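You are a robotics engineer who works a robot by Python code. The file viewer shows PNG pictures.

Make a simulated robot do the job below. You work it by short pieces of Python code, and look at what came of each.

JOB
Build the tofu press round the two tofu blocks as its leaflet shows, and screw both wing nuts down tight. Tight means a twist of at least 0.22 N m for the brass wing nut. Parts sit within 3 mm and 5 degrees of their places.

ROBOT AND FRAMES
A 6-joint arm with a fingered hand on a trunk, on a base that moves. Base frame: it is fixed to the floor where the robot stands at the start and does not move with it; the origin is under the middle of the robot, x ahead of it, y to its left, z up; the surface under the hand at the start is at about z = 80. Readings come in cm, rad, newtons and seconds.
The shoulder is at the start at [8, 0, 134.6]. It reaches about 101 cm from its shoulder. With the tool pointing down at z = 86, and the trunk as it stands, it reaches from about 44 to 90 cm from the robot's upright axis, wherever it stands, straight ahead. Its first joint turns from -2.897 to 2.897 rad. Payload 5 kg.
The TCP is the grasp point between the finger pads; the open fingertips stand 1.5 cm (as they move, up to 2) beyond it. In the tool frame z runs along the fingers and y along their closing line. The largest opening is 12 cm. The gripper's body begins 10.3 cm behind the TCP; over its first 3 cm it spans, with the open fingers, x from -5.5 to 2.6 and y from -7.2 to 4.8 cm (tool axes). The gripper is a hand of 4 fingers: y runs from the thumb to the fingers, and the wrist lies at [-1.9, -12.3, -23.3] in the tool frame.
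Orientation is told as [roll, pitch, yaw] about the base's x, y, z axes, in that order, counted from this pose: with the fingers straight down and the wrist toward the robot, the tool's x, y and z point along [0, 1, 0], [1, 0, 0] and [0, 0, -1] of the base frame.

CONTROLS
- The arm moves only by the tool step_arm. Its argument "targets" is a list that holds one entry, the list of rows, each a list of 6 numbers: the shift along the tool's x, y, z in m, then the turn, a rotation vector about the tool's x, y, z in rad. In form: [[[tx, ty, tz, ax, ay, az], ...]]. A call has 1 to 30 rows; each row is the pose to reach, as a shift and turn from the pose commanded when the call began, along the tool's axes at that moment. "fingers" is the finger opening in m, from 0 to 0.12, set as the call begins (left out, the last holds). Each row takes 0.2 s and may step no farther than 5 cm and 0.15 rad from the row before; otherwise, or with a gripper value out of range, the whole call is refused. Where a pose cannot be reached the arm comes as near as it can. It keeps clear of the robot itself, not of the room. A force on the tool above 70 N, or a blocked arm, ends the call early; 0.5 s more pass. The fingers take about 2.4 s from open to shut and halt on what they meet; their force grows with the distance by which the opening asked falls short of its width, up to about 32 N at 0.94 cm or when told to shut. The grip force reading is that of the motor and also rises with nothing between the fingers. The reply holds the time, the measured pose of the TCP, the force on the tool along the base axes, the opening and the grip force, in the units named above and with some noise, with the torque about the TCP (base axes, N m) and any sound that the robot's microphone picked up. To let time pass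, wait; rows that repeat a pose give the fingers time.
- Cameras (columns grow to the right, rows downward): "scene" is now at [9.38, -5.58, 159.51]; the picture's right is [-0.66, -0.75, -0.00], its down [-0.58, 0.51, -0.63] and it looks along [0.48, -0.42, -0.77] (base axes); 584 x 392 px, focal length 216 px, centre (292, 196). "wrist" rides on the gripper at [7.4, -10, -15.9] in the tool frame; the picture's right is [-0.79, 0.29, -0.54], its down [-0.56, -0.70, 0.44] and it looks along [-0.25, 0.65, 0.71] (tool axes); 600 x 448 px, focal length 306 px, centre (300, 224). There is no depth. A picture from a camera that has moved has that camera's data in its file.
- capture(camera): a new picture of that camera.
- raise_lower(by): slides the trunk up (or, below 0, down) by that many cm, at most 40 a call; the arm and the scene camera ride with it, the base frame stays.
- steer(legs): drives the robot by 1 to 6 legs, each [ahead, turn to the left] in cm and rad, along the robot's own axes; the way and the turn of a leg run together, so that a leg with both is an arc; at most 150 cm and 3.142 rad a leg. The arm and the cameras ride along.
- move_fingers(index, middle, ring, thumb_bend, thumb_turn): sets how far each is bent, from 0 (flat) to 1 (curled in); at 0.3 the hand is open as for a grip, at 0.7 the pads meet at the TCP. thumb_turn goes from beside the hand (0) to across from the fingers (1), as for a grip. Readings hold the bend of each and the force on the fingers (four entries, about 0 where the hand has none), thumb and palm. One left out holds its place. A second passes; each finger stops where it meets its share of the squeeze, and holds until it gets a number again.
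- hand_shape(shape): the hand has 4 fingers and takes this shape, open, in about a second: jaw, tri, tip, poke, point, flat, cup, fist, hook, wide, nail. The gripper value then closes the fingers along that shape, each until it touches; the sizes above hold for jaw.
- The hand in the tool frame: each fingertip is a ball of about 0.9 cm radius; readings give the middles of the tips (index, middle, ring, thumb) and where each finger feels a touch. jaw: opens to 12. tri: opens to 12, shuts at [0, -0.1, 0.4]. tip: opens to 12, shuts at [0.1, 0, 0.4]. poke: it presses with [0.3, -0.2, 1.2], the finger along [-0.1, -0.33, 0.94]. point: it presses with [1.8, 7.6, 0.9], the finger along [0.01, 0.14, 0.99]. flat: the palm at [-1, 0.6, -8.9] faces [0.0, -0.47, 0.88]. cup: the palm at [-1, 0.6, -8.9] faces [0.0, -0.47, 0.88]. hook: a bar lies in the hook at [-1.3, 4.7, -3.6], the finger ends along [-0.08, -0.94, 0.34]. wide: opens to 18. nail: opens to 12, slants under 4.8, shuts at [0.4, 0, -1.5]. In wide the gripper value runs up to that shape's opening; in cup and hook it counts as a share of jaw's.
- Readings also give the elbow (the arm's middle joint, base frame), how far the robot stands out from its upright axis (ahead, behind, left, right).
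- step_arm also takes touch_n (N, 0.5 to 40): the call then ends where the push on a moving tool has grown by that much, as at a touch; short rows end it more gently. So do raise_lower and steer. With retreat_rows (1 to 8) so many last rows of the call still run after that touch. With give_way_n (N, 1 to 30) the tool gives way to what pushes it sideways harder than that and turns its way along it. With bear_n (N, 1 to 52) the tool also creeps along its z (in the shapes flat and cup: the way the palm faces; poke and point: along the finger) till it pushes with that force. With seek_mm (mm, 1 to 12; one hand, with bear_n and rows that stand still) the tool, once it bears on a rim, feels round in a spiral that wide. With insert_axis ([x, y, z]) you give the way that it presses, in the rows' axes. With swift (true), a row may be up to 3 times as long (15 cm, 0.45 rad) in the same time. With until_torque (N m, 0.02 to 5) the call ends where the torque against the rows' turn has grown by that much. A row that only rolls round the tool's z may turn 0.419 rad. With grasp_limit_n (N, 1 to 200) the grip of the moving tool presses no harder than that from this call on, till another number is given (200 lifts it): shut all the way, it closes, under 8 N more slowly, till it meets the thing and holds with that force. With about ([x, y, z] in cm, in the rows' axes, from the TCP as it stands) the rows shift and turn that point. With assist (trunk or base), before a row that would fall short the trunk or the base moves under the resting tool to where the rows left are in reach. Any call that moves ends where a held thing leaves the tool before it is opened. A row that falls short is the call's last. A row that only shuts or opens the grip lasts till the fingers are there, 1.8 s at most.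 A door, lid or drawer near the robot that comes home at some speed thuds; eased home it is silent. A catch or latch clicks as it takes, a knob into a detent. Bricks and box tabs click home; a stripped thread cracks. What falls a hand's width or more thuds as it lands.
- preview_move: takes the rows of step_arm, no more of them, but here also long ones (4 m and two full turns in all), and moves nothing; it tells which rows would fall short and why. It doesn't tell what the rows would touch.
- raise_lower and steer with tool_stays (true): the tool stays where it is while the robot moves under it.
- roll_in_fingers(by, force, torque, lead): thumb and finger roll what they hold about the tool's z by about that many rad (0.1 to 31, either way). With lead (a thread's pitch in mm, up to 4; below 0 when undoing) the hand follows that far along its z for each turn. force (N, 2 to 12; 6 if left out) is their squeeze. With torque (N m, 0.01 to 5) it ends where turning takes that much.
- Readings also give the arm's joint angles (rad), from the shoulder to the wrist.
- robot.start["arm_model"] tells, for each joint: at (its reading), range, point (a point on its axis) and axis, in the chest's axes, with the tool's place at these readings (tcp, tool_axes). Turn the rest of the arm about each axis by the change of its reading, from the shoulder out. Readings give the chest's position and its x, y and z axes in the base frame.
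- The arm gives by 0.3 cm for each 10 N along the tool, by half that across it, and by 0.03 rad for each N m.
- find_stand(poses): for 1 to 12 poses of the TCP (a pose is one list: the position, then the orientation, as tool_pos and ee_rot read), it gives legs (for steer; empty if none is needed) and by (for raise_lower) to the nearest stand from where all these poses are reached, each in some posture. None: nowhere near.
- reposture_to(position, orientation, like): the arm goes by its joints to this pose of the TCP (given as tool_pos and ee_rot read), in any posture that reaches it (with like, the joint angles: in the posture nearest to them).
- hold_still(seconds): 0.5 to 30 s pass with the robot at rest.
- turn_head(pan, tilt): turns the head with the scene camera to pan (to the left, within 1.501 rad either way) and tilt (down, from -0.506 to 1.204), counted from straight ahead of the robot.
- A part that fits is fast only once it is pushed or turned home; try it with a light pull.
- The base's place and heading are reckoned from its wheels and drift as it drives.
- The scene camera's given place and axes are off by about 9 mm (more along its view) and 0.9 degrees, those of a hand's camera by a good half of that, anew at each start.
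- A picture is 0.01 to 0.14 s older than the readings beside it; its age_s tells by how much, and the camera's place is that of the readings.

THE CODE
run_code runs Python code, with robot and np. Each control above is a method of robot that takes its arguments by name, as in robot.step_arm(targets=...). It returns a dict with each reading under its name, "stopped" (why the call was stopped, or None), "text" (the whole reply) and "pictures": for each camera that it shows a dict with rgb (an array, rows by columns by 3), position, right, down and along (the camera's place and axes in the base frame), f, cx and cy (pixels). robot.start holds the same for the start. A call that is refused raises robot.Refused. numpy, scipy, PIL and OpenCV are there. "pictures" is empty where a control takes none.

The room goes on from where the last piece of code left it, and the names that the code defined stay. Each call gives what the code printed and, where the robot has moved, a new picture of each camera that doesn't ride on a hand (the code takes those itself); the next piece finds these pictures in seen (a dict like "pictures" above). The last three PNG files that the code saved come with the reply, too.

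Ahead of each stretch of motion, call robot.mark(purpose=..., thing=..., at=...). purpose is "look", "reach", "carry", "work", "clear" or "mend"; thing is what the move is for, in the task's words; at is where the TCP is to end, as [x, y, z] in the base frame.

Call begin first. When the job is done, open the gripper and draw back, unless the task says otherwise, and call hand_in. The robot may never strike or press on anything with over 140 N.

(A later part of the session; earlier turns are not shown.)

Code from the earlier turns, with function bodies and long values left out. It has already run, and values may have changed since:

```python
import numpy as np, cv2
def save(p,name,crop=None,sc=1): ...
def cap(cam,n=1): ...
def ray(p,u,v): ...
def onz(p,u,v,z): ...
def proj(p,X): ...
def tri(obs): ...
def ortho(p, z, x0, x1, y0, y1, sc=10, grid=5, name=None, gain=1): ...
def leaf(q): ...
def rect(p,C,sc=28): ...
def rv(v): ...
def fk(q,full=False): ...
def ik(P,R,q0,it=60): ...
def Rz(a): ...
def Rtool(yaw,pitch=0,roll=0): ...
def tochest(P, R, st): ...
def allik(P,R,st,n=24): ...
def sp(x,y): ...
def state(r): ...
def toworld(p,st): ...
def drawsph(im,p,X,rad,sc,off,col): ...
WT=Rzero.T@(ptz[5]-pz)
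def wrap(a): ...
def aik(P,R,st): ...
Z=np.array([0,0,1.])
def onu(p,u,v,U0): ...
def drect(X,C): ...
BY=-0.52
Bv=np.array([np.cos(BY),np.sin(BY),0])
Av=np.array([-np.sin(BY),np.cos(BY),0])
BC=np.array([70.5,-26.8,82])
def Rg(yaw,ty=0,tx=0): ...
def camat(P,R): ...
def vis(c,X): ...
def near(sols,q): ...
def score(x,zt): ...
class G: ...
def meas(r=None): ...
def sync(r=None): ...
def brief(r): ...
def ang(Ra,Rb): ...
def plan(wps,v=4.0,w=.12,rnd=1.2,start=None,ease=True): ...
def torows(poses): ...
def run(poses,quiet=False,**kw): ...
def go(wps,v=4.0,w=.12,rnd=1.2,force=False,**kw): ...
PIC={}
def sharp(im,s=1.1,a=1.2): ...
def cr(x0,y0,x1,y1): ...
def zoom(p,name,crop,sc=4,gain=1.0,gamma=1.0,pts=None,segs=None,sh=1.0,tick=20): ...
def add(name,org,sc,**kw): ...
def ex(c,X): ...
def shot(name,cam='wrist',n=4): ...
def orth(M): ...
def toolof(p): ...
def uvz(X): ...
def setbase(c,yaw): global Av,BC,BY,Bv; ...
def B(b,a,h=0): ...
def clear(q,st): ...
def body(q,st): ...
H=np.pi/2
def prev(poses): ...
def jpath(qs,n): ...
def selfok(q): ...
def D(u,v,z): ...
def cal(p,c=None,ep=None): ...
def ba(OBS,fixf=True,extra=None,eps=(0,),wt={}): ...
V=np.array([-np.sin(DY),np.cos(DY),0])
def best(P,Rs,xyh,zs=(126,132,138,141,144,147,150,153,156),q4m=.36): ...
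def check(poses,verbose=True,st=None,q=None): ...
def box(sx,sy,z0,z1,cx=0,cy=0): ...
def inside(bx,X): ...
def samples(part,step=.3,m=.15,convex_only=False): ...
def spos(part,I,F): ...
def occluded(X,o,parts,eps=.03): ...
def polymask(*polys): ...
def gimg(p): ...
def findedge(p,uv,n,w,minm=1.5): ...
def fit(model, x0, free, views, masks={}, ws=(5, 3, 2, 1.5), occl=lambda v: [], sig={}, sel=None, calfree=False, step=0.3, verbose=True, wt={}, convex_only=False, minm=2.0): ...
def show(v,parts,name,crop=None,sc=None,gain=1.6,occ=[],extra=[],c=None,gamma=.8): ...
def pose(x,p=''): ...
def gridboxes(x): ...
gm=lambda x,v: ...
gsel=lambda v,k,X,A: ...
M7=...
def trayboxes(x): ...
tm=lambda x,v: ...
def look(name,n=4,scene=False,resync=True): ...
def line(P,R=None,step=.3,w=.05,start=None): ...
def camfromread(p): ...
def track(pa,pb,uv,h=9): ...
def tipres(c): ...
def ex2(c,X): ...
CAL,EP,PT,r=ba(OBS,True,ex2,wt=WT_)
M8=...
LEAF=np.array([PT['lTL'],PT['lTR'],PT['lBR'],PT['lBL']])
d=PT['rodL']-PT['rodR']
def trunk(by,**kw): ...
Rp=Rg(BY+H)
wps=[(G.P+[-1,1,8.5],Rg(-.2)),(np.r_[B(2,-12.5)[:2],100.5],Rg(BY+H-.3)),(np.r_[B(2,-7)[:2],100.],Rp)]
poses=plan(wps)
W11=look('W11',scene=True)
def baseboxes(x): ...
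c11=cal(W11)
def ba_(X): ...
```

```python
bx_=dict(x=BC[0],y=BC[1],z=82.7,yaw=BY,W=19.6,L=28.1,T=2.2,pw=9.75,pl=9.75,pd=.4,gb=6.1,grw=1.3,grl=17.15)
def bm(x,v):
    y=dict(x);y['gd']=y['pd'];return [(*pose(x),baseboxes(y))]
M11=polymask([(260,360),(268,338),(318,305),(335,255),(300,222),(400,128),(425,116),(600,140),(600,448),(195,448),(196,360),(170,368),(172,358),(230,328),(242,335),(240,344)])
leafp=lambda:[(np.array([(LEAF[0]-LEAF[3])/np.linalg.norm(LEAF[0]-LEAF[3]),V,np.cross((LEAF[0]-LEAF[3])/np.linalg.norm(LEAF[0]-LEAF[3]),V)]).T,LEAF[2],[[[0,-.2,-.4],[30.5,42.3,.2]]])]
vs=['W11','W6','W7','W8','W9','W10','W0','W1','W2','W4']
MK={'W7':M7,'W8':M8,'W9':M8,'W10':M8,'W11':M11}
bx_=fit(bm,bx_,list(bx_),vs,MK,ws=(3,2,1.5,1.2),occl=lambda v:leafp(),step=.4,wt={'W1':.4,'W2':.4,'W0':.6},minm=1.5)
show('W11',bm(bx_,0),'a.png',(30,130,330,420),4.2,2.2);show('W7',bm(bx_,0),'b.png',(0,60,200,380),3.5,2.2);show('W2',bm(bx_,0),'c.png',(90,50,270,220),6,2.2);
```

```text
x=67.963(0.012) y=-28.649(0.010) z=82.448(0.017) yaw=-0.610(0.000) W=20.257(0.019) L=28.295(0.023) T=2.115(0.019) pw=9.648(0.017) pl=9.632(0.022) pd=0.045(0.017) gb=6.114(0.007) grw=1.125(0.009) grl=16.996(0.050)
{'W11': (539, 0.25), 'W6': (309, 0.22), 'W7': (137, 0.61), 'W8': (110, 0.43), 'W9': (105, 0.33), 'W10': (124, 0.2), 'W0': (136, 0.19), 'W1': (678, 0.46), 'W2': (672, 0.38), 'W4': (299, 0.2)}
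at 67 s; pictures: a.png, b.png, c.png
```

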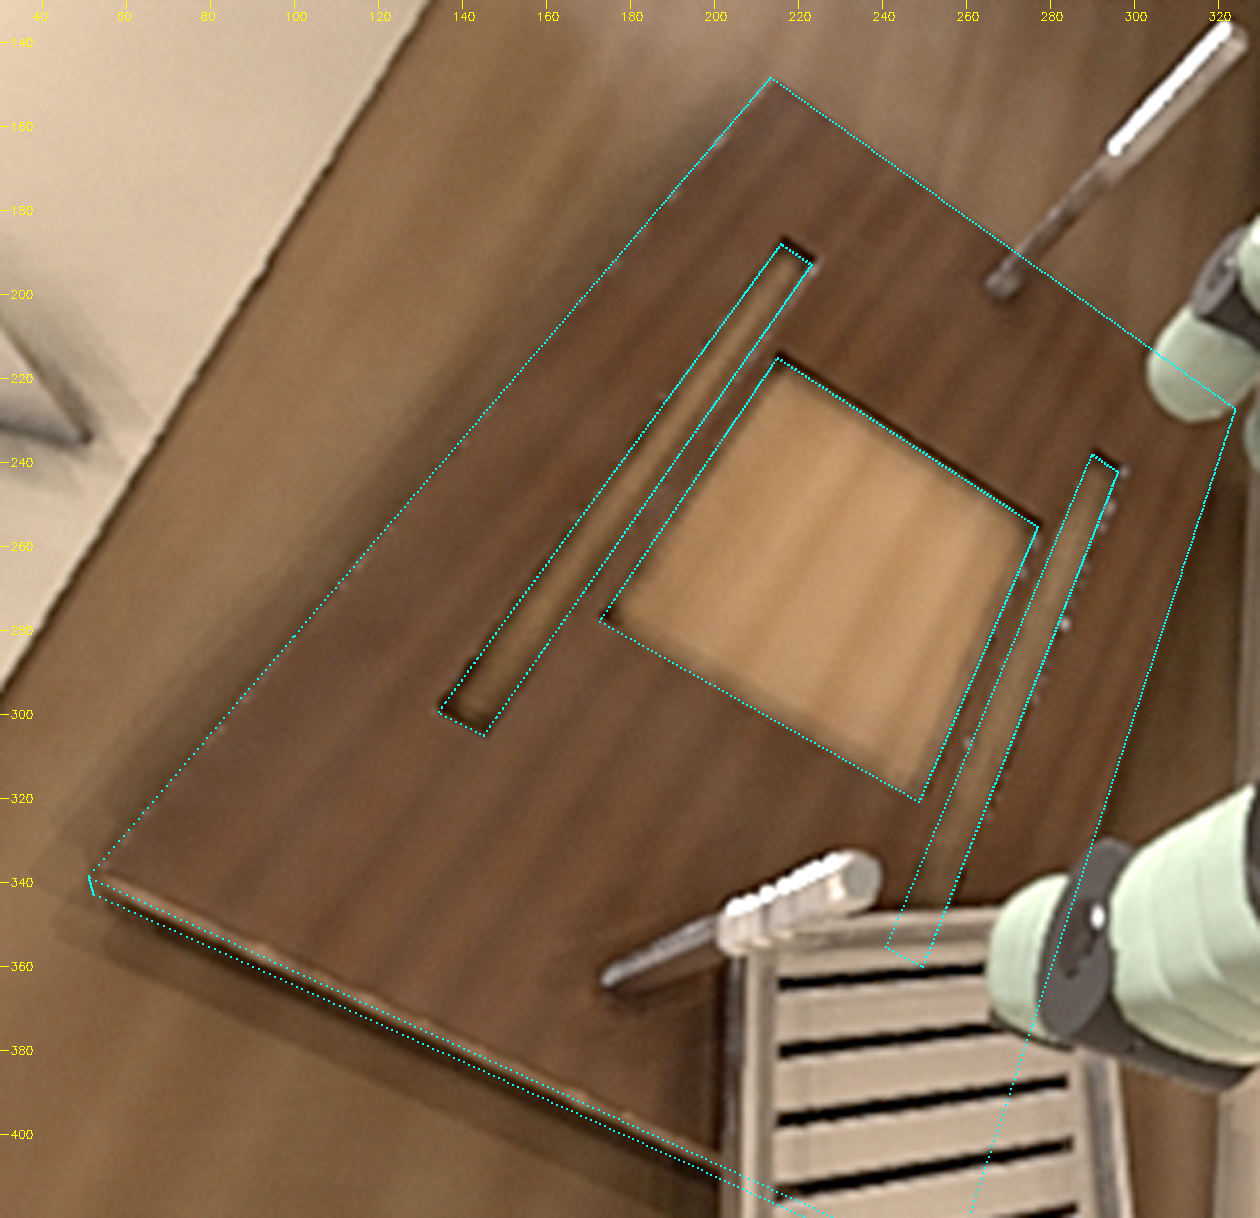

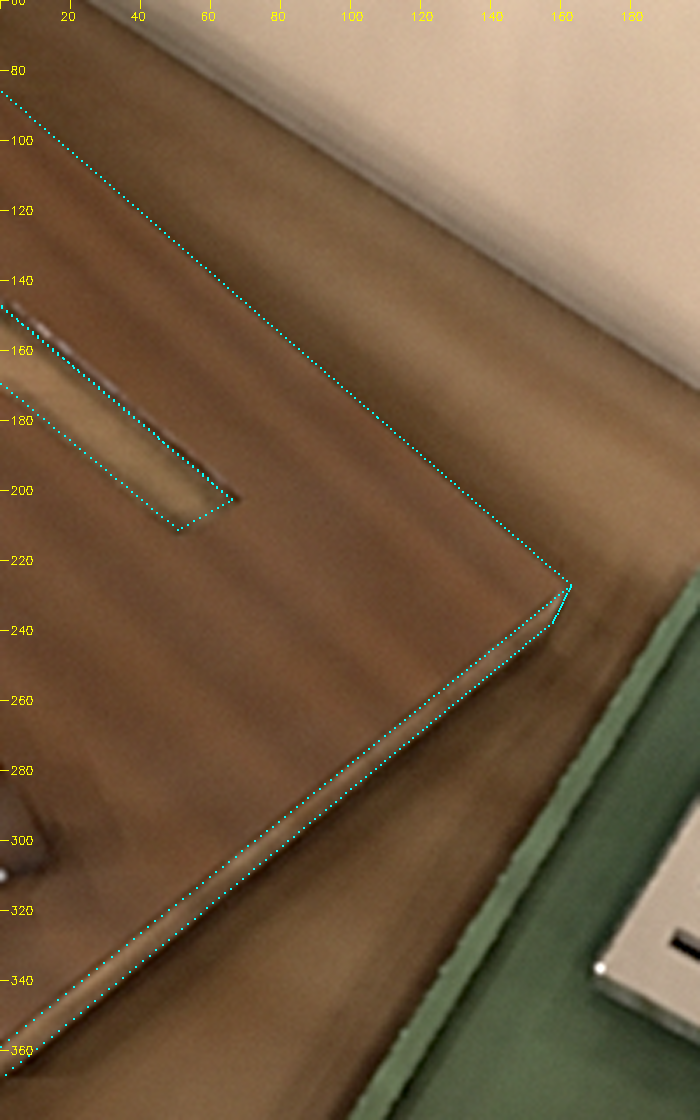

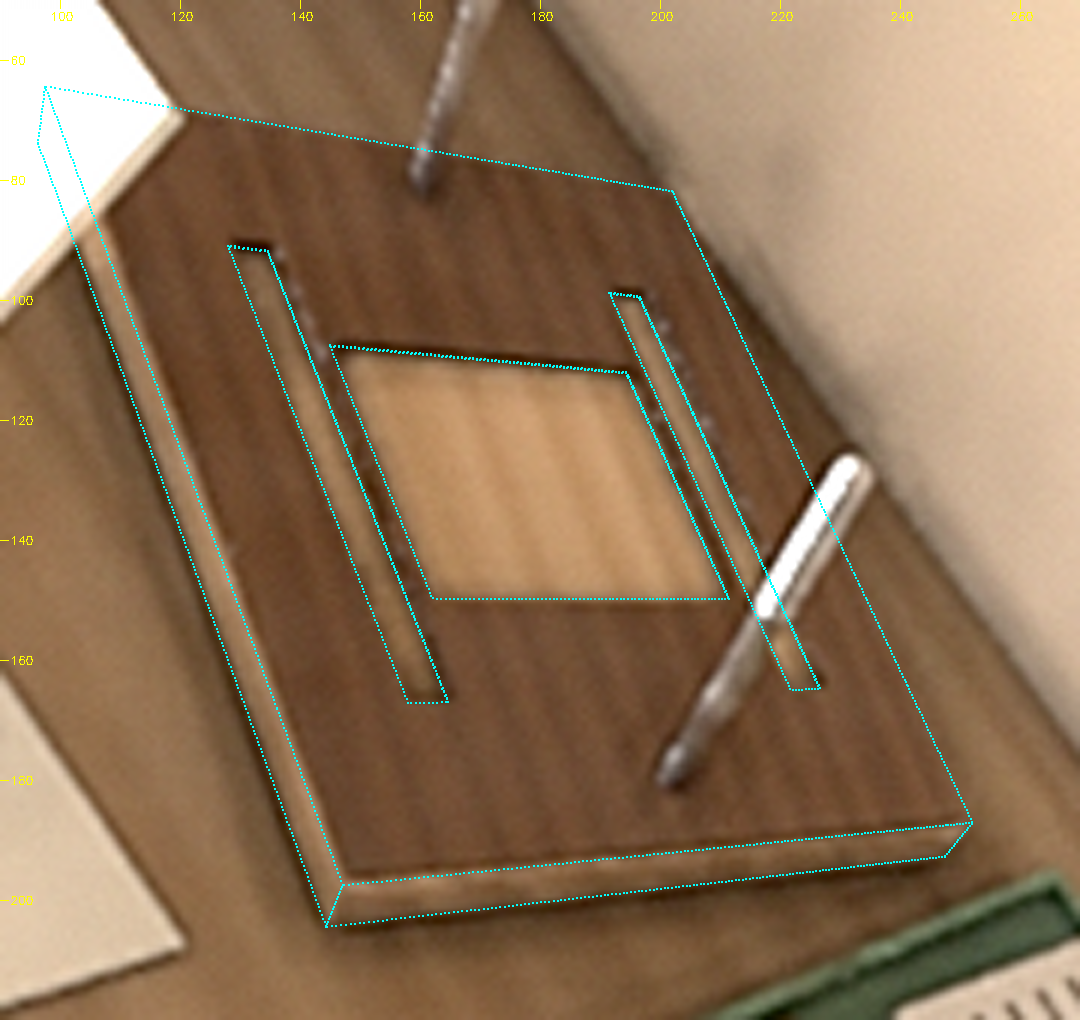

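```python
def gridfull(x):  # flat face at z=0, skirt down to -gt ; slots along local y
    w,l,t,sw,sp,sl,pt,wt=[x[k] for k in ('gw','gl','gt','sw','sp','sl','pt','wt')]
    y=dict(x);y['gt']=pt
    return gridboxes(y)+[[[-w/2,-l/2,-t],[-w/2+wt,l/2,-pt]],[[w/2-wt,-l/2,-t],[w/2,l/2,-pt]],[[-w/2+wt,-l/2,-t],[w/2-wt,-l/2+wt,-pt]],[[-w/2+wt,l/2-wt,-t],[w/2-wt,l/2,-pt]]]
A=onz(c11,150+462/7,310+380/7,83.05);Bq=onz(c11,150+458/7,310+860/7,83.05);Cq=onz(c11,150+960/7,310+760/7,83.05)
print(A,Bq,Cq,np.linalg.norm(A-Bq),np.linalg.norm(Cq-Bq))
e1=(Cq-Bq)/np.linalg.norm(Cq-Bq);e2=np.array([-e1[1],e1[0],0]);cc=(Bq+Cq)/2+e2*1.5*1.39
ug=dict(x=cc[0],y=cc[1],z=82.75,yaw=np.arctan2(e2[1],e2[0]),rx=np.pi,ry=0,gw=9.6,gl=9.6,gt=1.2,sw=.4,sp=1.385,sl=7.58,pt=.3,wt=.3)
um=lambda x,v:[(*pose(x),gridfull(x))]
M11g=polymask([(260,360),(268,338),(318,305),(335,255),(300,222),(400,128),(425,116),(600,140),(600,420),(490,295),(385,362),(322,392),(285,383),(264,376)],[(170,368),(172,358),(230,328),(242,335),(240,346),(205,361)])
ug=fit(um,ug,['x','y','z','yaw'],['W11'],{'W11':M11g},ws=(2,1.5))
ug=fit(um,ug,['x','y','z','yaw','gt','wt','pt'],['W11'],{'W11':M11g},ws=(2,1.5),sig={'pt':.05})
show('W11',um(ug,0),'a.png',(170,320,330,448),8);show('W11s',um(ug,0),'b.png',(270,185,330,245),14)
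Rg_,tg_=pose(ug);print('centre',ba_(tg_),uvz(tg_))
for sx,sy in ((1,1),(1,-1),(-1,1),(-1,-1)): X=tg_+Rg_@[4.8*sx,4.8*sy,0];print(X,'ba',ba_(X),'uv',uvz(X))
print('rod in grid',(PT['rodRf']-tg_)@Rg_,uvz(PT['rodRf']))
print('wall',[uvz(onz(c11,a/2.3,b/2.3,80.35)) for a,b in [(752,600),(737,1000)]])
```

```text
[ 64.67 -39.11  83.05] [ 63.95 -44.78  83.05] [ 71.5  -45.76  83.05] 5.710132313609361 7.606976948260142
x=67.753(0.017) y=-43.074(0.006) z=83.037(0.038) yaw=1.442(0.002)
{'W11': (563, 0.44)}
x=67.733(0.019) y=-43.074(0.007) z=83.021(0.061) yaw=1.441(0.002) gt=1.263(0.043) wt=0.308(0.011) pt=0.090(0.047)
{'W11': (575, 0.37)}
centre [  8.16 -11.89   0.22] [ 78.76 -15.51  83.02]
[ 73.11 -38.94  83.02] ba [10.19 -5.41  0.22] uv [82.27 -9.7  83.02]
[ 63.6  -37.69  83.02] ba [ 1.68 -9.85  0.22] uv [ 72.95 -12.    83.02]
[ 71.87 -48.46  83.02] ba [ 14.63 -13.93   0.22] uv [ 84.57 -19.02  83.02]
[ 62.35 -47.21  83.02] ba [  6.12 -18.36   0.22] uv [ 75.25 -21.32  83.02]
rod in grid [ 3.82 -7.24  0.22] [ 70.81 -13.53  82.8 ]
wall [array([89.28,  5.08, 80.35]), array([ 89.53, -17.69,  80.35])]
at 67 s; pictures: a.png, b.png
```

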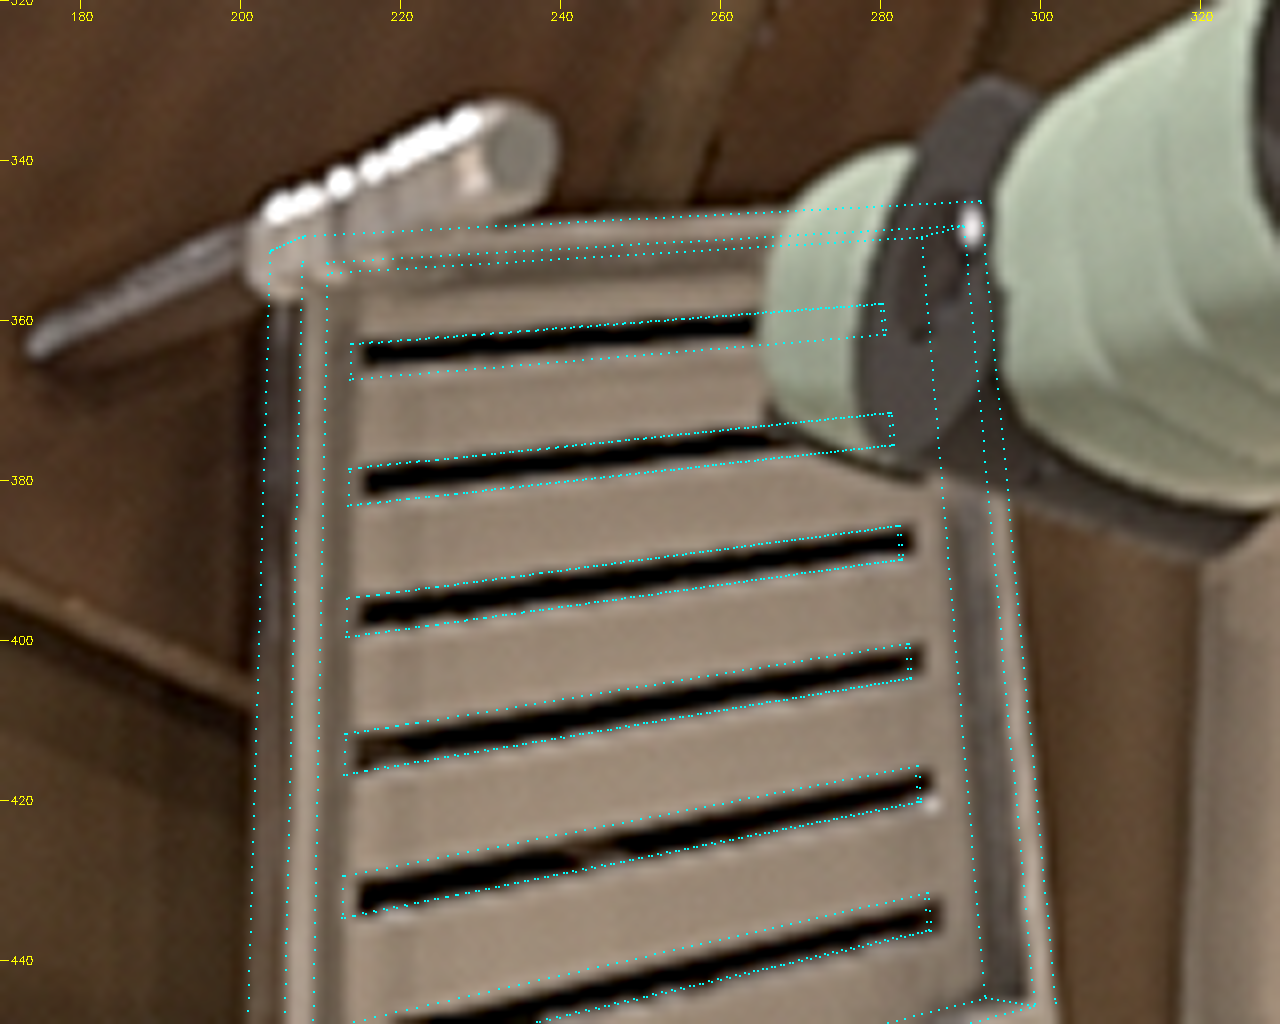

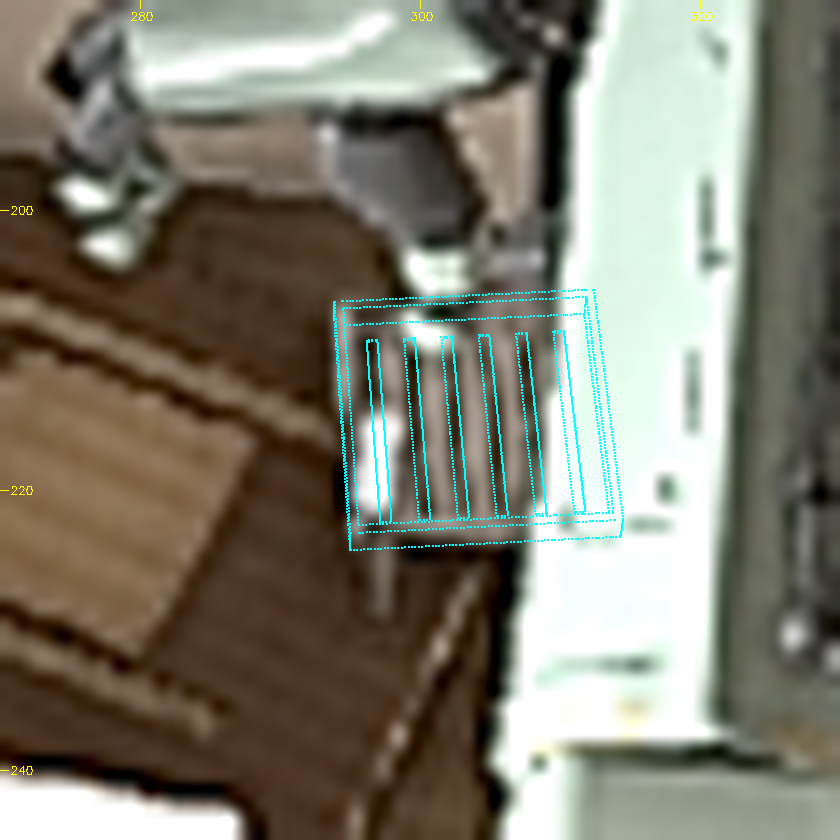

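```python
Rg_,tg_=pose(ug);e2=Rg_[:,0].copy();e1=np.array([e2[1],-e2[0],0])
gp=tg_-3.1*e1;gyaw=ug['yaw']
for ty in (.08,-.08):
    R=Rg(gyaw,ty);print(ty,'wrist rel',(R@WT)@e1,'rod top in tool',(PT['rodR']-np.r_[gp[:2],84])@R)
robot.mark(purpose='mend',thing='drain grid (dropped upside down; pinch it to turn it over)',at=[float(gp[0]),float(gp[1]),84.0])
G.last=robot.hand_shape(shape='tip');print(G.last['fingertips'],G.last['bend'])
```

```text
0.08 wrist rel 3.7908940828506106 rod top in tool [  5.13   3.77 -12.22]
-0.08 wrist rel 0.06719436153804224 rod top in tool [  3.11   3.77 -12.88]
[[0.09, 6.73, 0.29], [-1.23, -0.33, -5.39], [-3.28, -0.83, -6.54], [0.02, -6.91, 0.18]] [0.31, 0.92, 0.95, 0.35, 0.98]
at 68 s; pictures: scene
```

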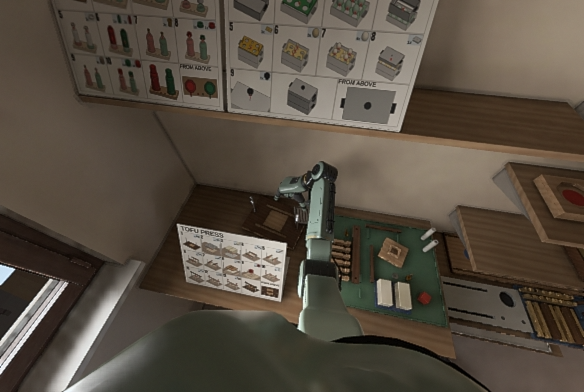

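```python
Rq=Rg(gyaw,.08)
go([(np.r_[gp[:2],100.],Rq)],v=2.5,w=.1,fingers=.11)
W12=look('W12')
trunk(-13,touch_n=4)
W13=look('W13',scene=True)
show('W12',um(ug,0),'a.png',(100,200,400,448),4);show('W13',um(ug,0),'b.png',(100,150,420,448),4);zoom(PIC['W13s'],'c.png',(230,150,390,290),7,1.6,.8);
```

```text
rows 8 max dq 0.11 clear leaflet/wall [11.3  0. ] min q4 0.76 |q6| 1.56-1.75 qend [-0.72  0.76  0.    0.76  0.61 -1.75 -1.78]
t 72.3 pos [64.54, -42.77, 100.06] rot [0.079, 0.001, 1.44] F [0.6, -0.3, 0.5] M [-0.03, 0.0, -0.01] w 11.16 ff 0.0 [0.0, 0.0, 0.2, 0.0, 0.0, 0.0] stop None q [-0.723, 0.752, 0.0, 0.773, 0.609, -1.756, -1.772] z 155.64
  >> joints allow a turn about the tool's z of: [3.84, -0.175]
  >> stops so far: 2
W12 cam [ 64.4  -42.65  99.9 ] [0.0804, 0.0051, 1.4395] read [64.53, -42.81, 100.03] [0.079, 0.003, 1.44] w 11.16 tips [[0.04, 6.42, 0.43], [-1.21, -0.41, -5.57], [-3.28, -0.83, -6.54], [-0.01, -6.54, 0.38]] ff [0.1, 0.0, 0.0, 0.0, 0.0, 0.1] meanF [-0.17, 0.19, 0.2] M [-0.02, -0.01, 0.03]
trunk [3.93, -22.98, 142.79] [64.56, -42.74, 86.97] None
W13 cam [ 64.49 -42.73  87.  ] [0.0798, 0.0048, 1.4391] read [64.56, -42.74, 86.97] [0.08, 0.003, 1.44] w 11.16 tips [[0.04, 6.42, 0.43], [-1.21, -0.41, -5.57], [-3.28, -0.83, -6.54], [-0.01, -6.54, 0.38]] ff [0.1, 0.0, 0.0, 0.1, 0.0, 0.0] meanF [-0.13, -0.17, -0.07] M [0.01, 0.03, 0.0]
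at 82 s; pictures: scene, a.png, b.png, c.png
```

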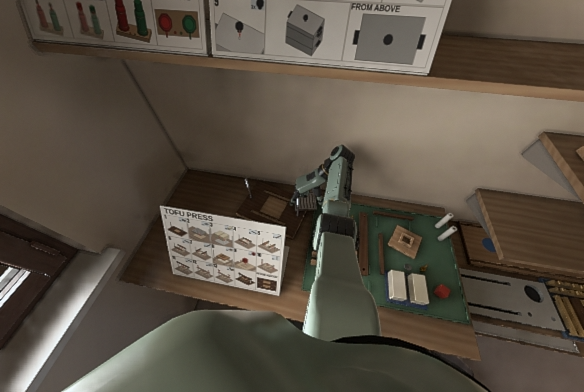

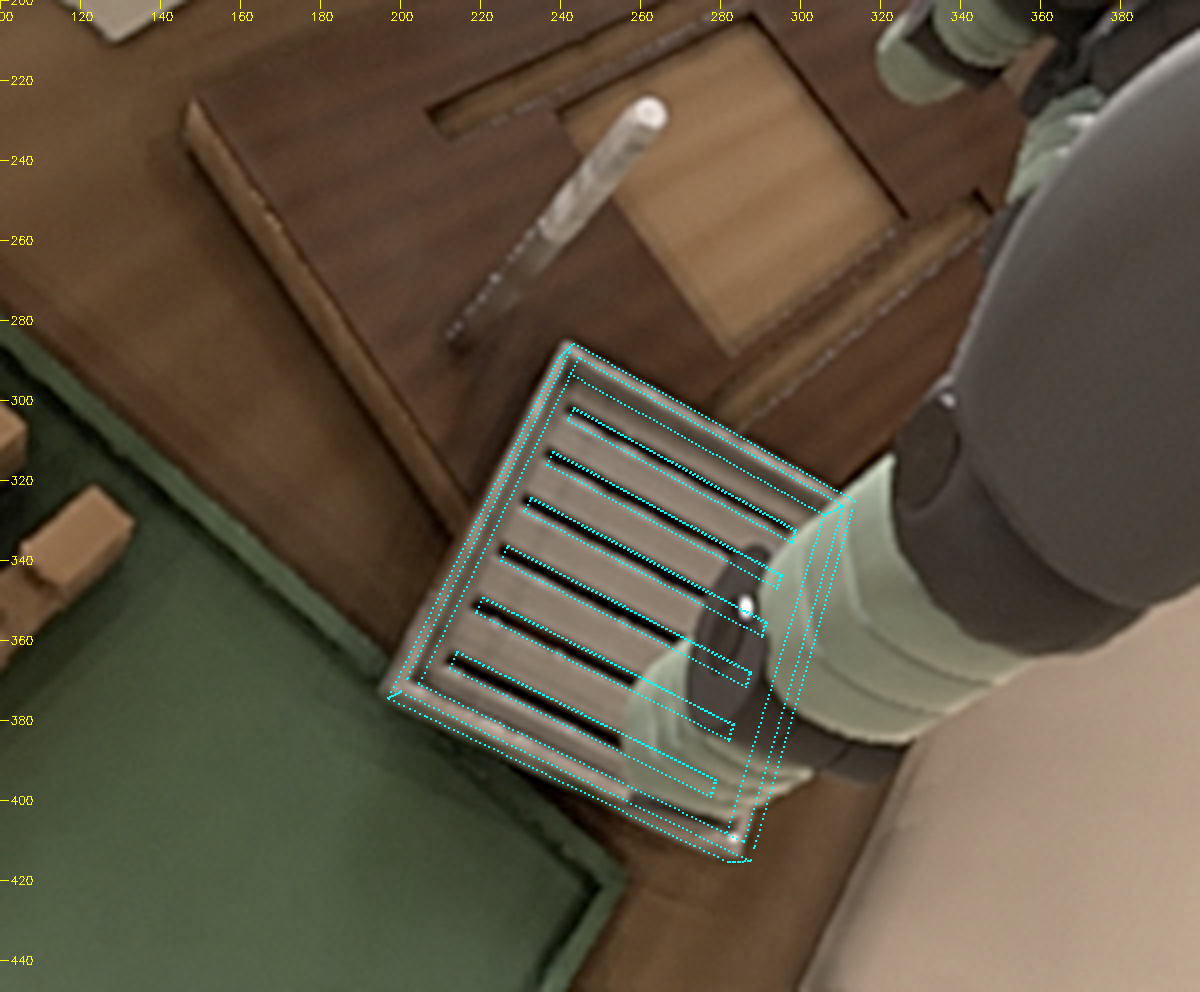

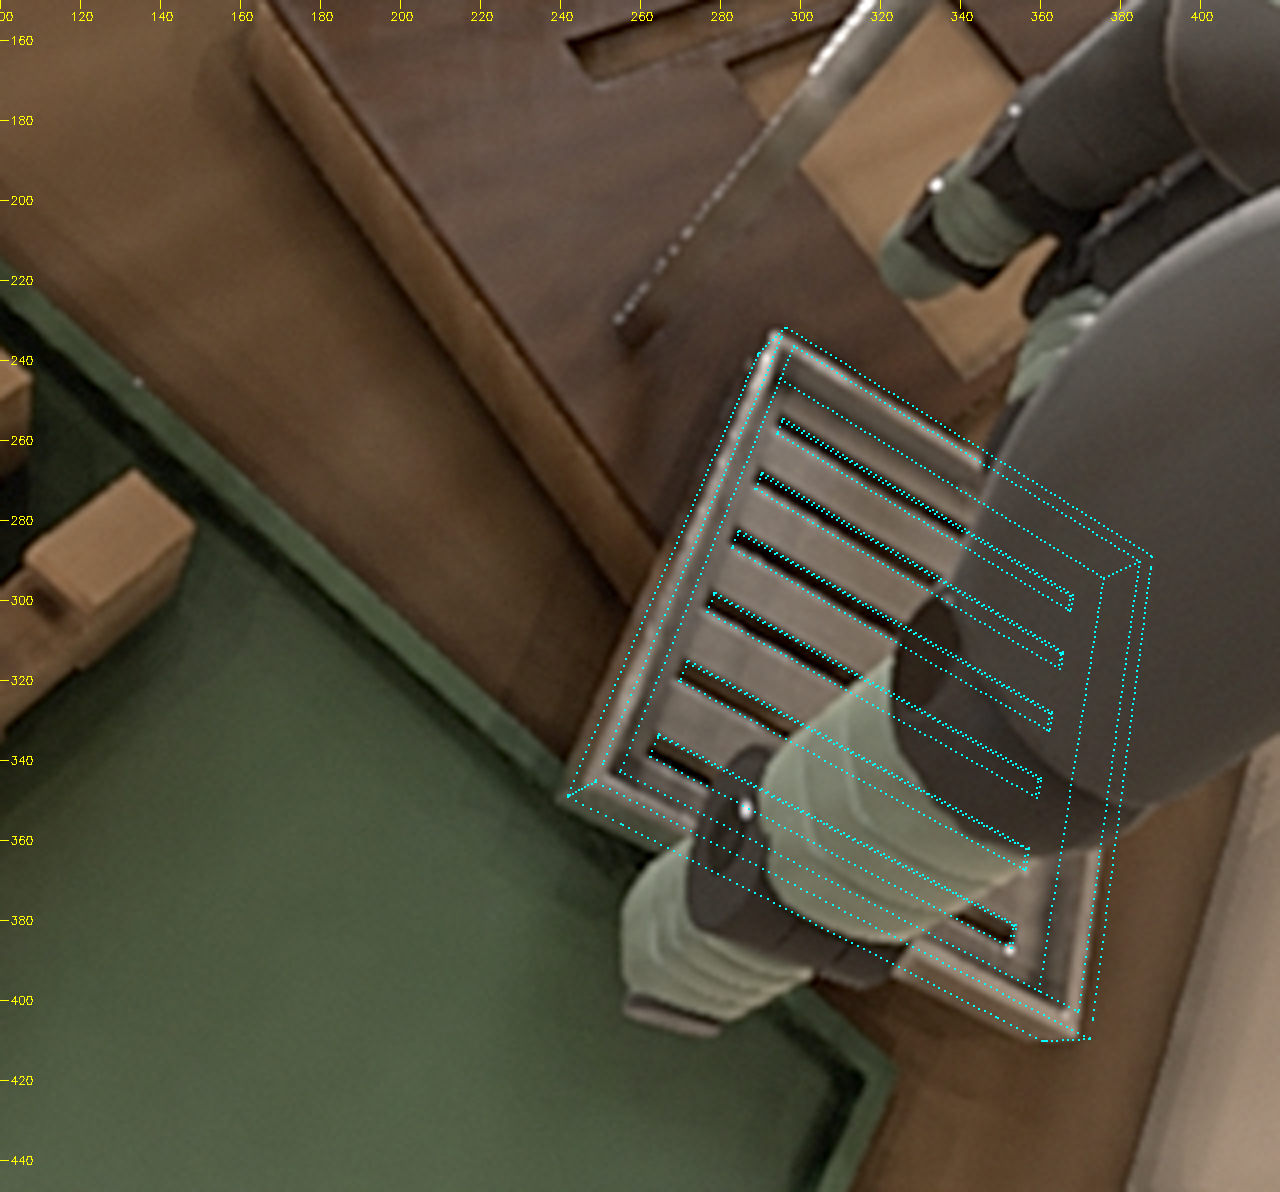

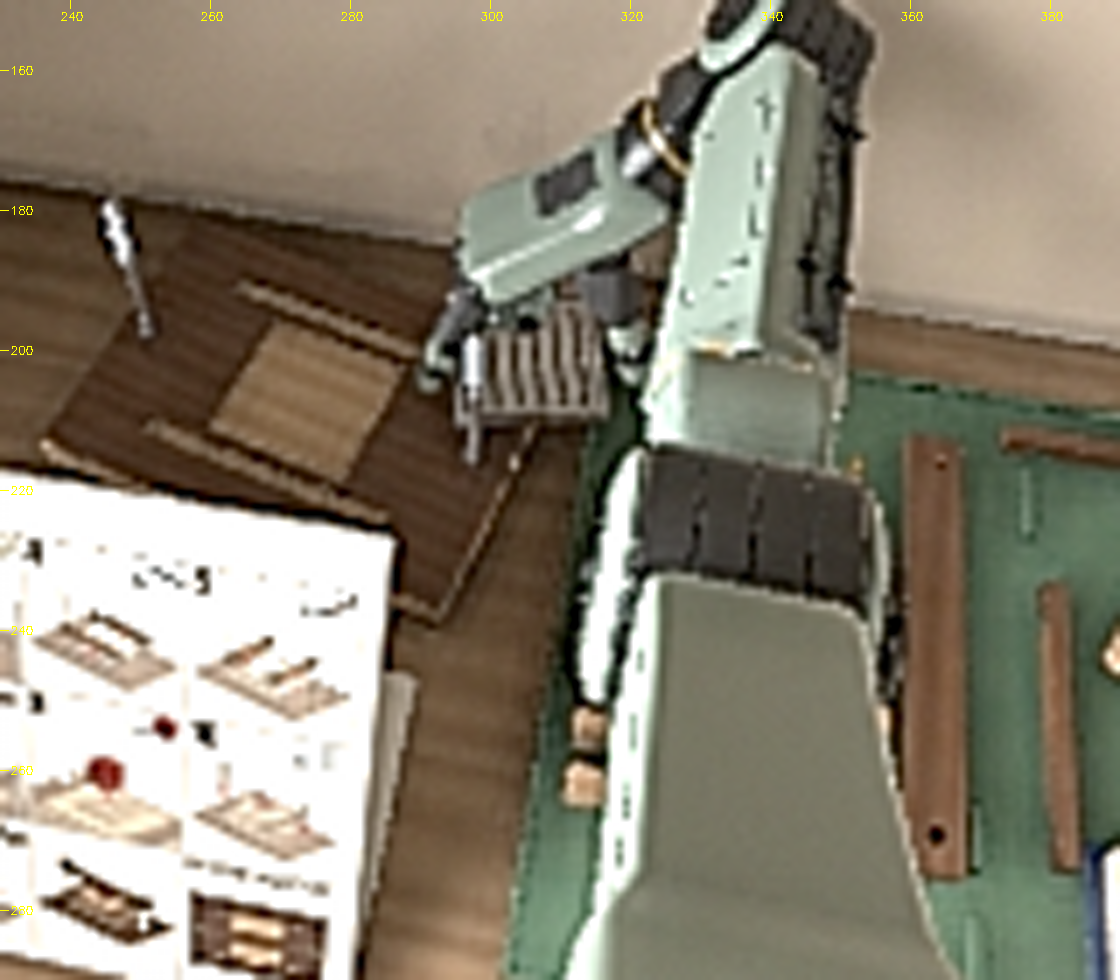

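```python
MT=polymask([(250,378),(266,350),(286,332),(318,310),(335,285),(345,255),(325,230),(314,212),(350,165),(400,128),(425,116),(600,140),(600,420),(490,295),(385,360),(325,400),(275,414),(252,408)])
MK.update(W12=MT,W13=MT)
ug.update(pt=.25,gt=1.2,z=82.75)
usel=lambda v,k,X,A:(np.abs(X[:,:2]).max(1)>4.3)&(X[:,2]<-.5)|(np.abs(X[:,:2]).max(1)>4.7)
ug=fit(um,ug,['x','y','z','yaw','gw','gl','wt'],['W11','W12','W13'],{**MK,'W11':M11g},ws=(3,2,1.5),sel=usel)
Rg_,tg_=pose(ug);e2=Rg_[:,0].copy();e1=np.array([e2[1],-e2[0],0]);gp=tg_-3.2*e1;Rq=Rg(ug['yaw'],.08);print(gp)
show('W13',um(ug,0),'a.png',(200,200,420,448),4)
run(plan([(np.r_[gp[:2],84.7],Rq)],v=1.5),quiet=True)
r=run(line(np.r_[gp[:2],83.3],step=.14),touch_n=1.5);print(r['fingertips'])
```

```text
x=67.644(0.015) y=-43.045(0.009) z=82.772(0.024) yaw=1.441(0.001) gw=9.667(0.014) gl=9.703(0.021) wt=0.293(0.008)
{'W11': (94, 0.42), 'W12': (213, 0.46), 'W13': (182, 0.2)}
[ 64.47 -42.63  82.77]
t 85.0 pos [64.51, -42.57, 84.06] rot [0.077, -0.009, 1.438] F [0.1, 0.1, 1.7] M [0.04, -0.01, 0.0] w 11.16 ff 0.0 [0.9, 0.1, 0.0, 0.0, 0.1, 0.1] stop stopped in row 8: the force on the tool changed by as much as was asked; the commanded pose now lies on the row's line, as far along as the tool got q [-0.719, 0.787, 0.0, 0.606, 0.609, -1.651, -1.847] z 142.79
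  >> touch: [[0.06, 6.47, 1.24], -, -, -]
  >> joints allow a turn about the tool's z of: [3.665, 0.0]
  >> stops so far: 2
  >> stopped in row 8: the force on the tool changed by as much as was asked; the commanded pose now lies on the row's line, as far along as the tool got
[[0.04, 6.42, 0.43], [-1.21, -0.41, -5.57], [-3.28, -0.83, -6.54], [-0.01, -6.54, 0.38]]
at 85 s; pictures: scene, a.png
```

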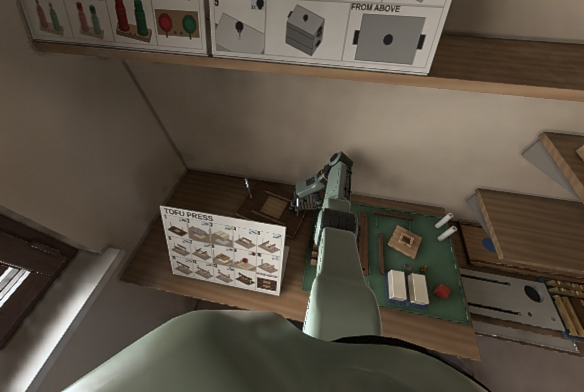

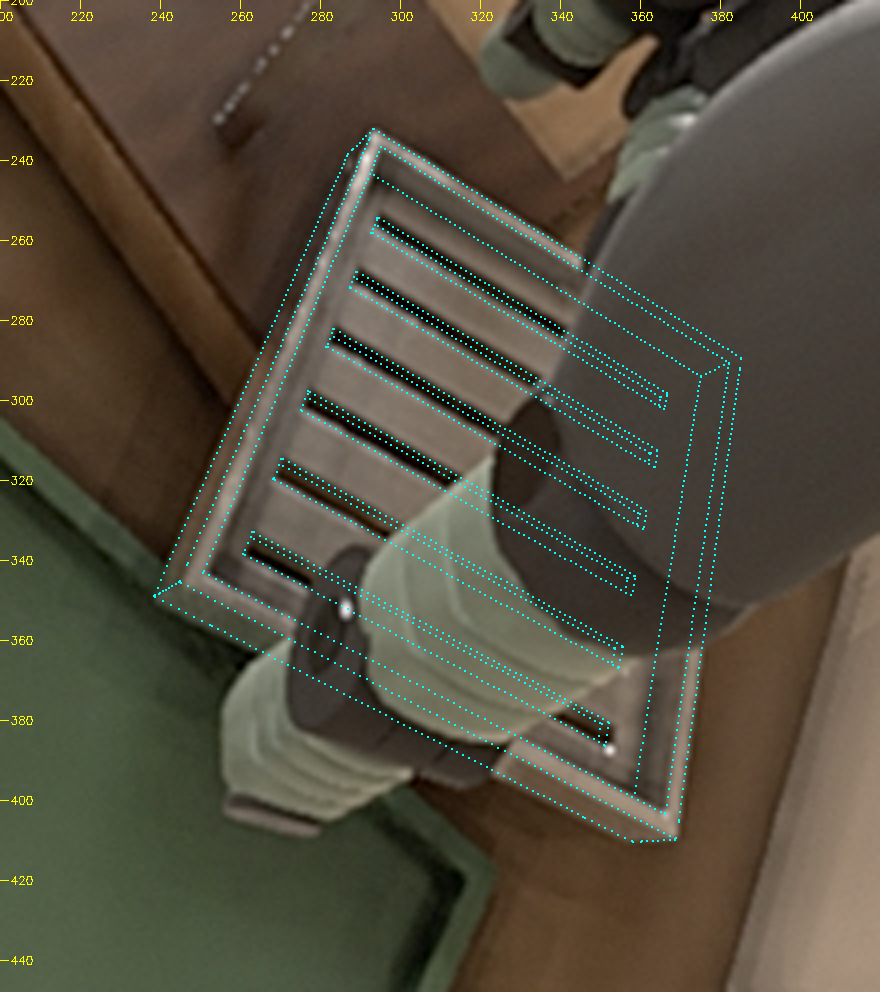

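```python
def fing(r=None):
    r=r or G.last;print('tips',r['fingertips'],'touch',r.get('touch'),'ff',r['finger forces'],'w',r['gripper_width'],'meanF',r.get('mean force'))
def brief(r):
    print('t',r['t'],'pos',r['tool_pos'],'rot',r['ee_rot'],'F',r['contact_force'],'M',r['moment'],'w',r['gripper_width'],'ff',r['finger forces'],'q',r['joint angles'],'z',r['chest position'][2])
    known=set(robot.start.keys())|{'stops so far',"joints allow a turn about the tool's z of"}
    for l in r['text'].split('\n'):
        if l.split(':')[0] not in known: print('  >>',l)
run([(G.P+[0,0,.07],G.R)],quiet=True)
r=run([(G.P,G.R)]*4,fingers=0.085,grasp_limit_n=6);fing()
```

```text
t 87.5 pos [64.46, -42.51, 84.07] rot [0.079, -0.01, 1.439] F [-0.3, 0.3, 1.4] M [0.14, 0.02, 0.0] w 9.24 ff [7.2, 0.0, 0.0, 0.0, 5.4, 0.1] q [-0.719, 0.787, 0.0, 0.607, 0.609, -1.655, -1.847] z 142.79
  >> mean force: [-0.12, 0.45, 0.8]
  >> touch: [[0.12, 4.91, 0.71], -, -, [-0.02, -4.91, 0.38]]
tips [[0.04, 5.45, 0.52], [-1.23, -0.3, -6.8], [-3.25, -0.69, -7.59], [0.03, -5.7, 0.45]] touch [[0.12, 4.91, 0.71], None, None, [-0.02, -4.91, 0.38]] ff [7.2, 0.0, 0.0, 0.0, 5.4, 0.1] w 9.24 meanF [-0.12, 0.45, 0.8]
at 87 s; pictures: scene
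```

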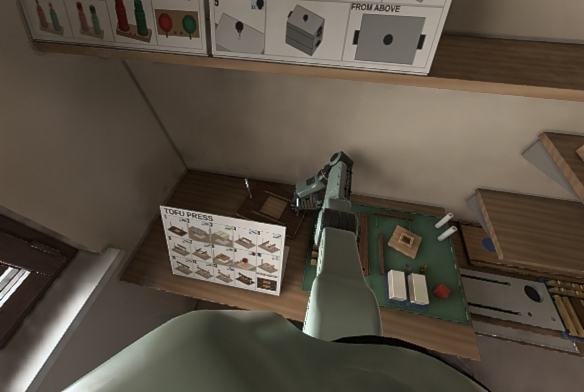

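```python
Pg=G.P.copy();Rq=G.R.copy()
arc=lambda th:Pg+8*(1-np.cos(th))*e1+8*np.sin(th)*Z
run([(arc(t),Rq) for t in np.linspace(0,.3,8)[1:]]);fing()
W14=look('W14',scene=True,resync=False);fing()
zoom(W14,'a.png',(180,150,440,448),3.5,1.6,.8);zoom(PIC['W14s'],'b.png',(270,170,340,230),14,1.6,.8);
```

```text
t 89.3 pos [64.75, -42.68, 86.48] rot [0.078, -0.008, 1.437] F [0.3, 1.4, 0.1] M [0.04, 0.04, 0.0] w 9.25 ff [5.7, 0.2, 0.0, 0.0, 5.9, 0.0] q [-0.721, 0.775, 0.0, 0.705, 0.613, -1.723, -1.796] z 142.79
  >> touch: [[0.07, 4.72, 0.43], -, -, [0.0, -4.85, 0.38]]
tips [[0.04, 5.45, 0.52], [-1.21, -0.24, -6.9], [-3.41, -0.52, -7.81], [0.03, -5.7, 0.45]] touch [[0.07, 4.72, 0.43], None, None, [0.0, -4.85, 0.38]] ff [5.7, 0.2, 0.0, 0.0, 5.9, 0.0] w 9.25 meanF None
W14 cam [ 64.78 -42.61  86.48] [0.0789, -0.0064, 1.4385] read [64.73, -42.67, 86.46] [0.08, -0.008, 1.437] w 9.25 tips [[0.04, 5.45, 0.52], [-1.21, -0.24, -6.9], [-3.41, -0.52, -7.81], [0.03, -5.7, 0.45]] ff [5.9, 0.0, 0.1, 0.0, 5.9, 0.0] meanF [0.05, -0.1, -1.01] M [0.03, 0.01, 0.0]
tips [[0.04, 5.45, 0.52], [-1.21, -0.24, -6.9], [-3.41, -0.52, -7.81], [0.03, -5.7, 0.45]] touch [[-0.01, 4.64, 0.49], None, None, [0.03, -4.91, 0.44]] ff [5.9, 0.0, 0.1, 0.0, 5.9, 0.0] w 9.25 meanF [0.05, -0.1, -1.01]
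at 90 s; pictures: scene, a.png, b.png
```

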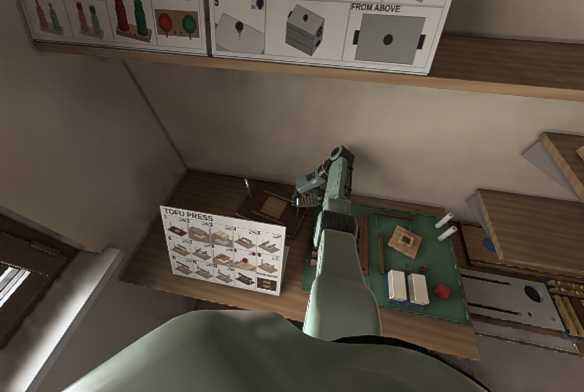

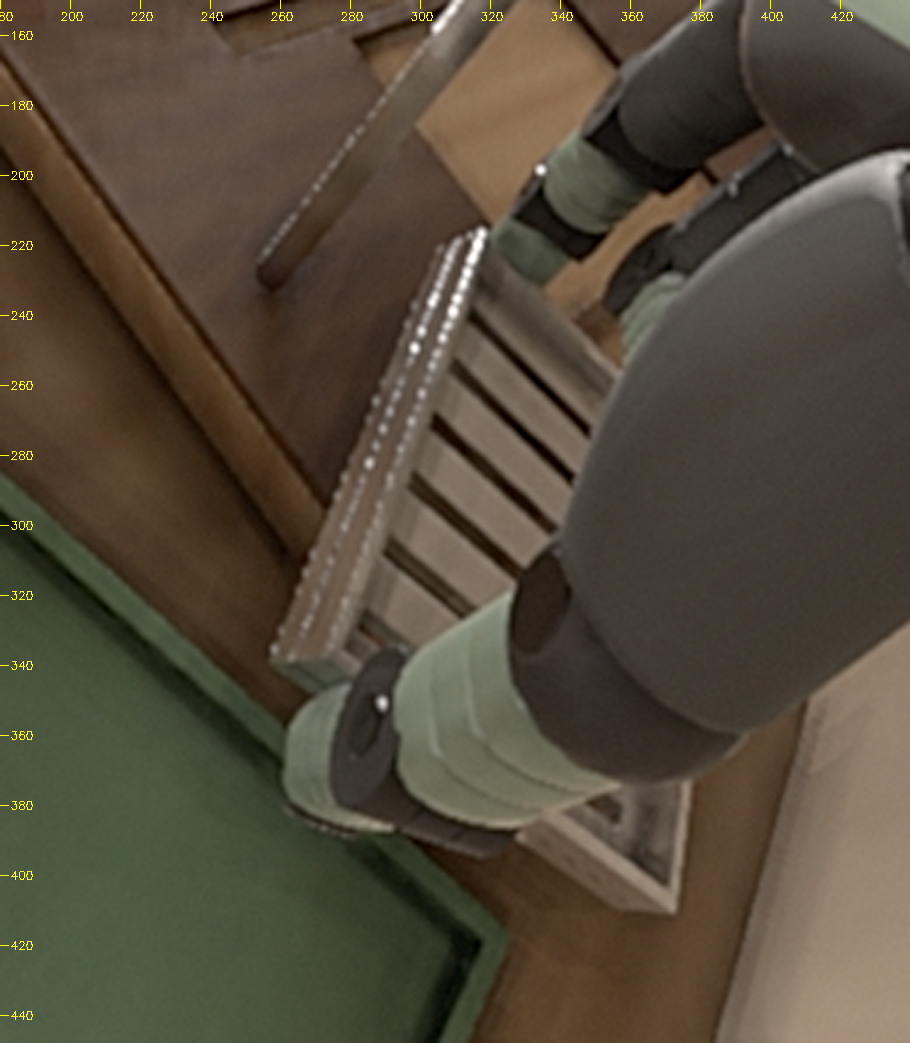

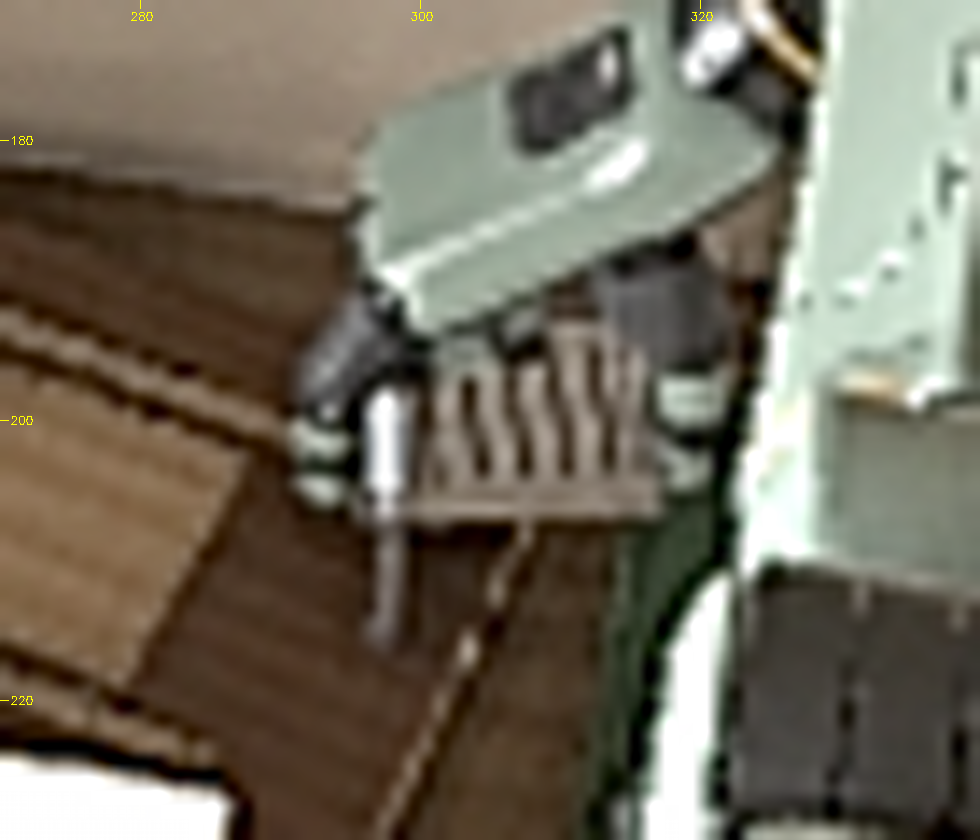

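```python
GD={k:ug[k] for k in ('gw','gl','gt','sw','sp','sl','pt','wt')};GD.update(gw=9.63,gl=9.65)
def pose(x,p=''): return Rz(x[p+'yaw'])@rv([x.get(p+'rx',0),0,0])@rv([0,x.get(p+'ry',0),0]),np.array([x[p+'x'],x[p+'y'],x[p+'z']])
MTg=polymask([(256,368),(266,345),(290,331),(322,315),(335,285),(348,250),(335,236),(316,220),(350,165),(400,128),(425,116),(600,140),(600,420),(490,295),(392,362),(350,378),(322,398),(275,392),(260,384)])
def gridguess(P,R,phi,yaw):
    # phi: rotation about pinch axis from upside-down flat (front edge up is positive)
    x=dict(GD,yaw=yaw,rx=np.pi+phi,ry=0,x=0,y=0,z=0);Rr,_=pose(x)
    if (Rr@[0,-1,0])[2]*np.sin(phi)<0: x['rx']=np.pi-phi;Rr,_=pose(x)
    t=P+R@[0,-.12,.48]-Rr@np.array([0,-3.2,-.81]);x.update(x=t[0],y=t[1],z=t[2]);return x
Rr,_=pose(ug);print('local y . e1',Rr[:,1]@e1)
def contacts(x,v):
    P,R=PIC[v]['tool'];Rr,t=pose(x);print('index in grid',(P+R@PIC[v]['tips'][0]-t)@Rr,'thumb',(P+R@PIC[v]['tips'][3]-t)@Rr,'angle',np.degrees(wrap(x['rx']-np.pi)).round(1))
h=gridguess(*W14['tool'],.3,ug['yaw']);MK['W14']=MTg
h=fit(um,h,['x','y','z','yaw','rx','ry'],['W14'],MK,ws=(3,2,1.5),sig={'ry':.02,'yaw':.02});contacts(h,'W14')
show('W14',um(h,0),'a.png',(220,190,420,430),4.5);
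```

```text
local y . e1 1.0
x=67.593(0.026) y=-43.098(0.017) z=84.319(0.036) yaw=1.436(0.003) rx=3.444(0.003) ry=-0.022(0.004)
{'W14': (290, 0.41)}
index in grid [ 5.54 -3.32 -0.85] thumb [-5.61 -3.27 -0.61] angle 17.3
at 90 s; pictures: a.png
```

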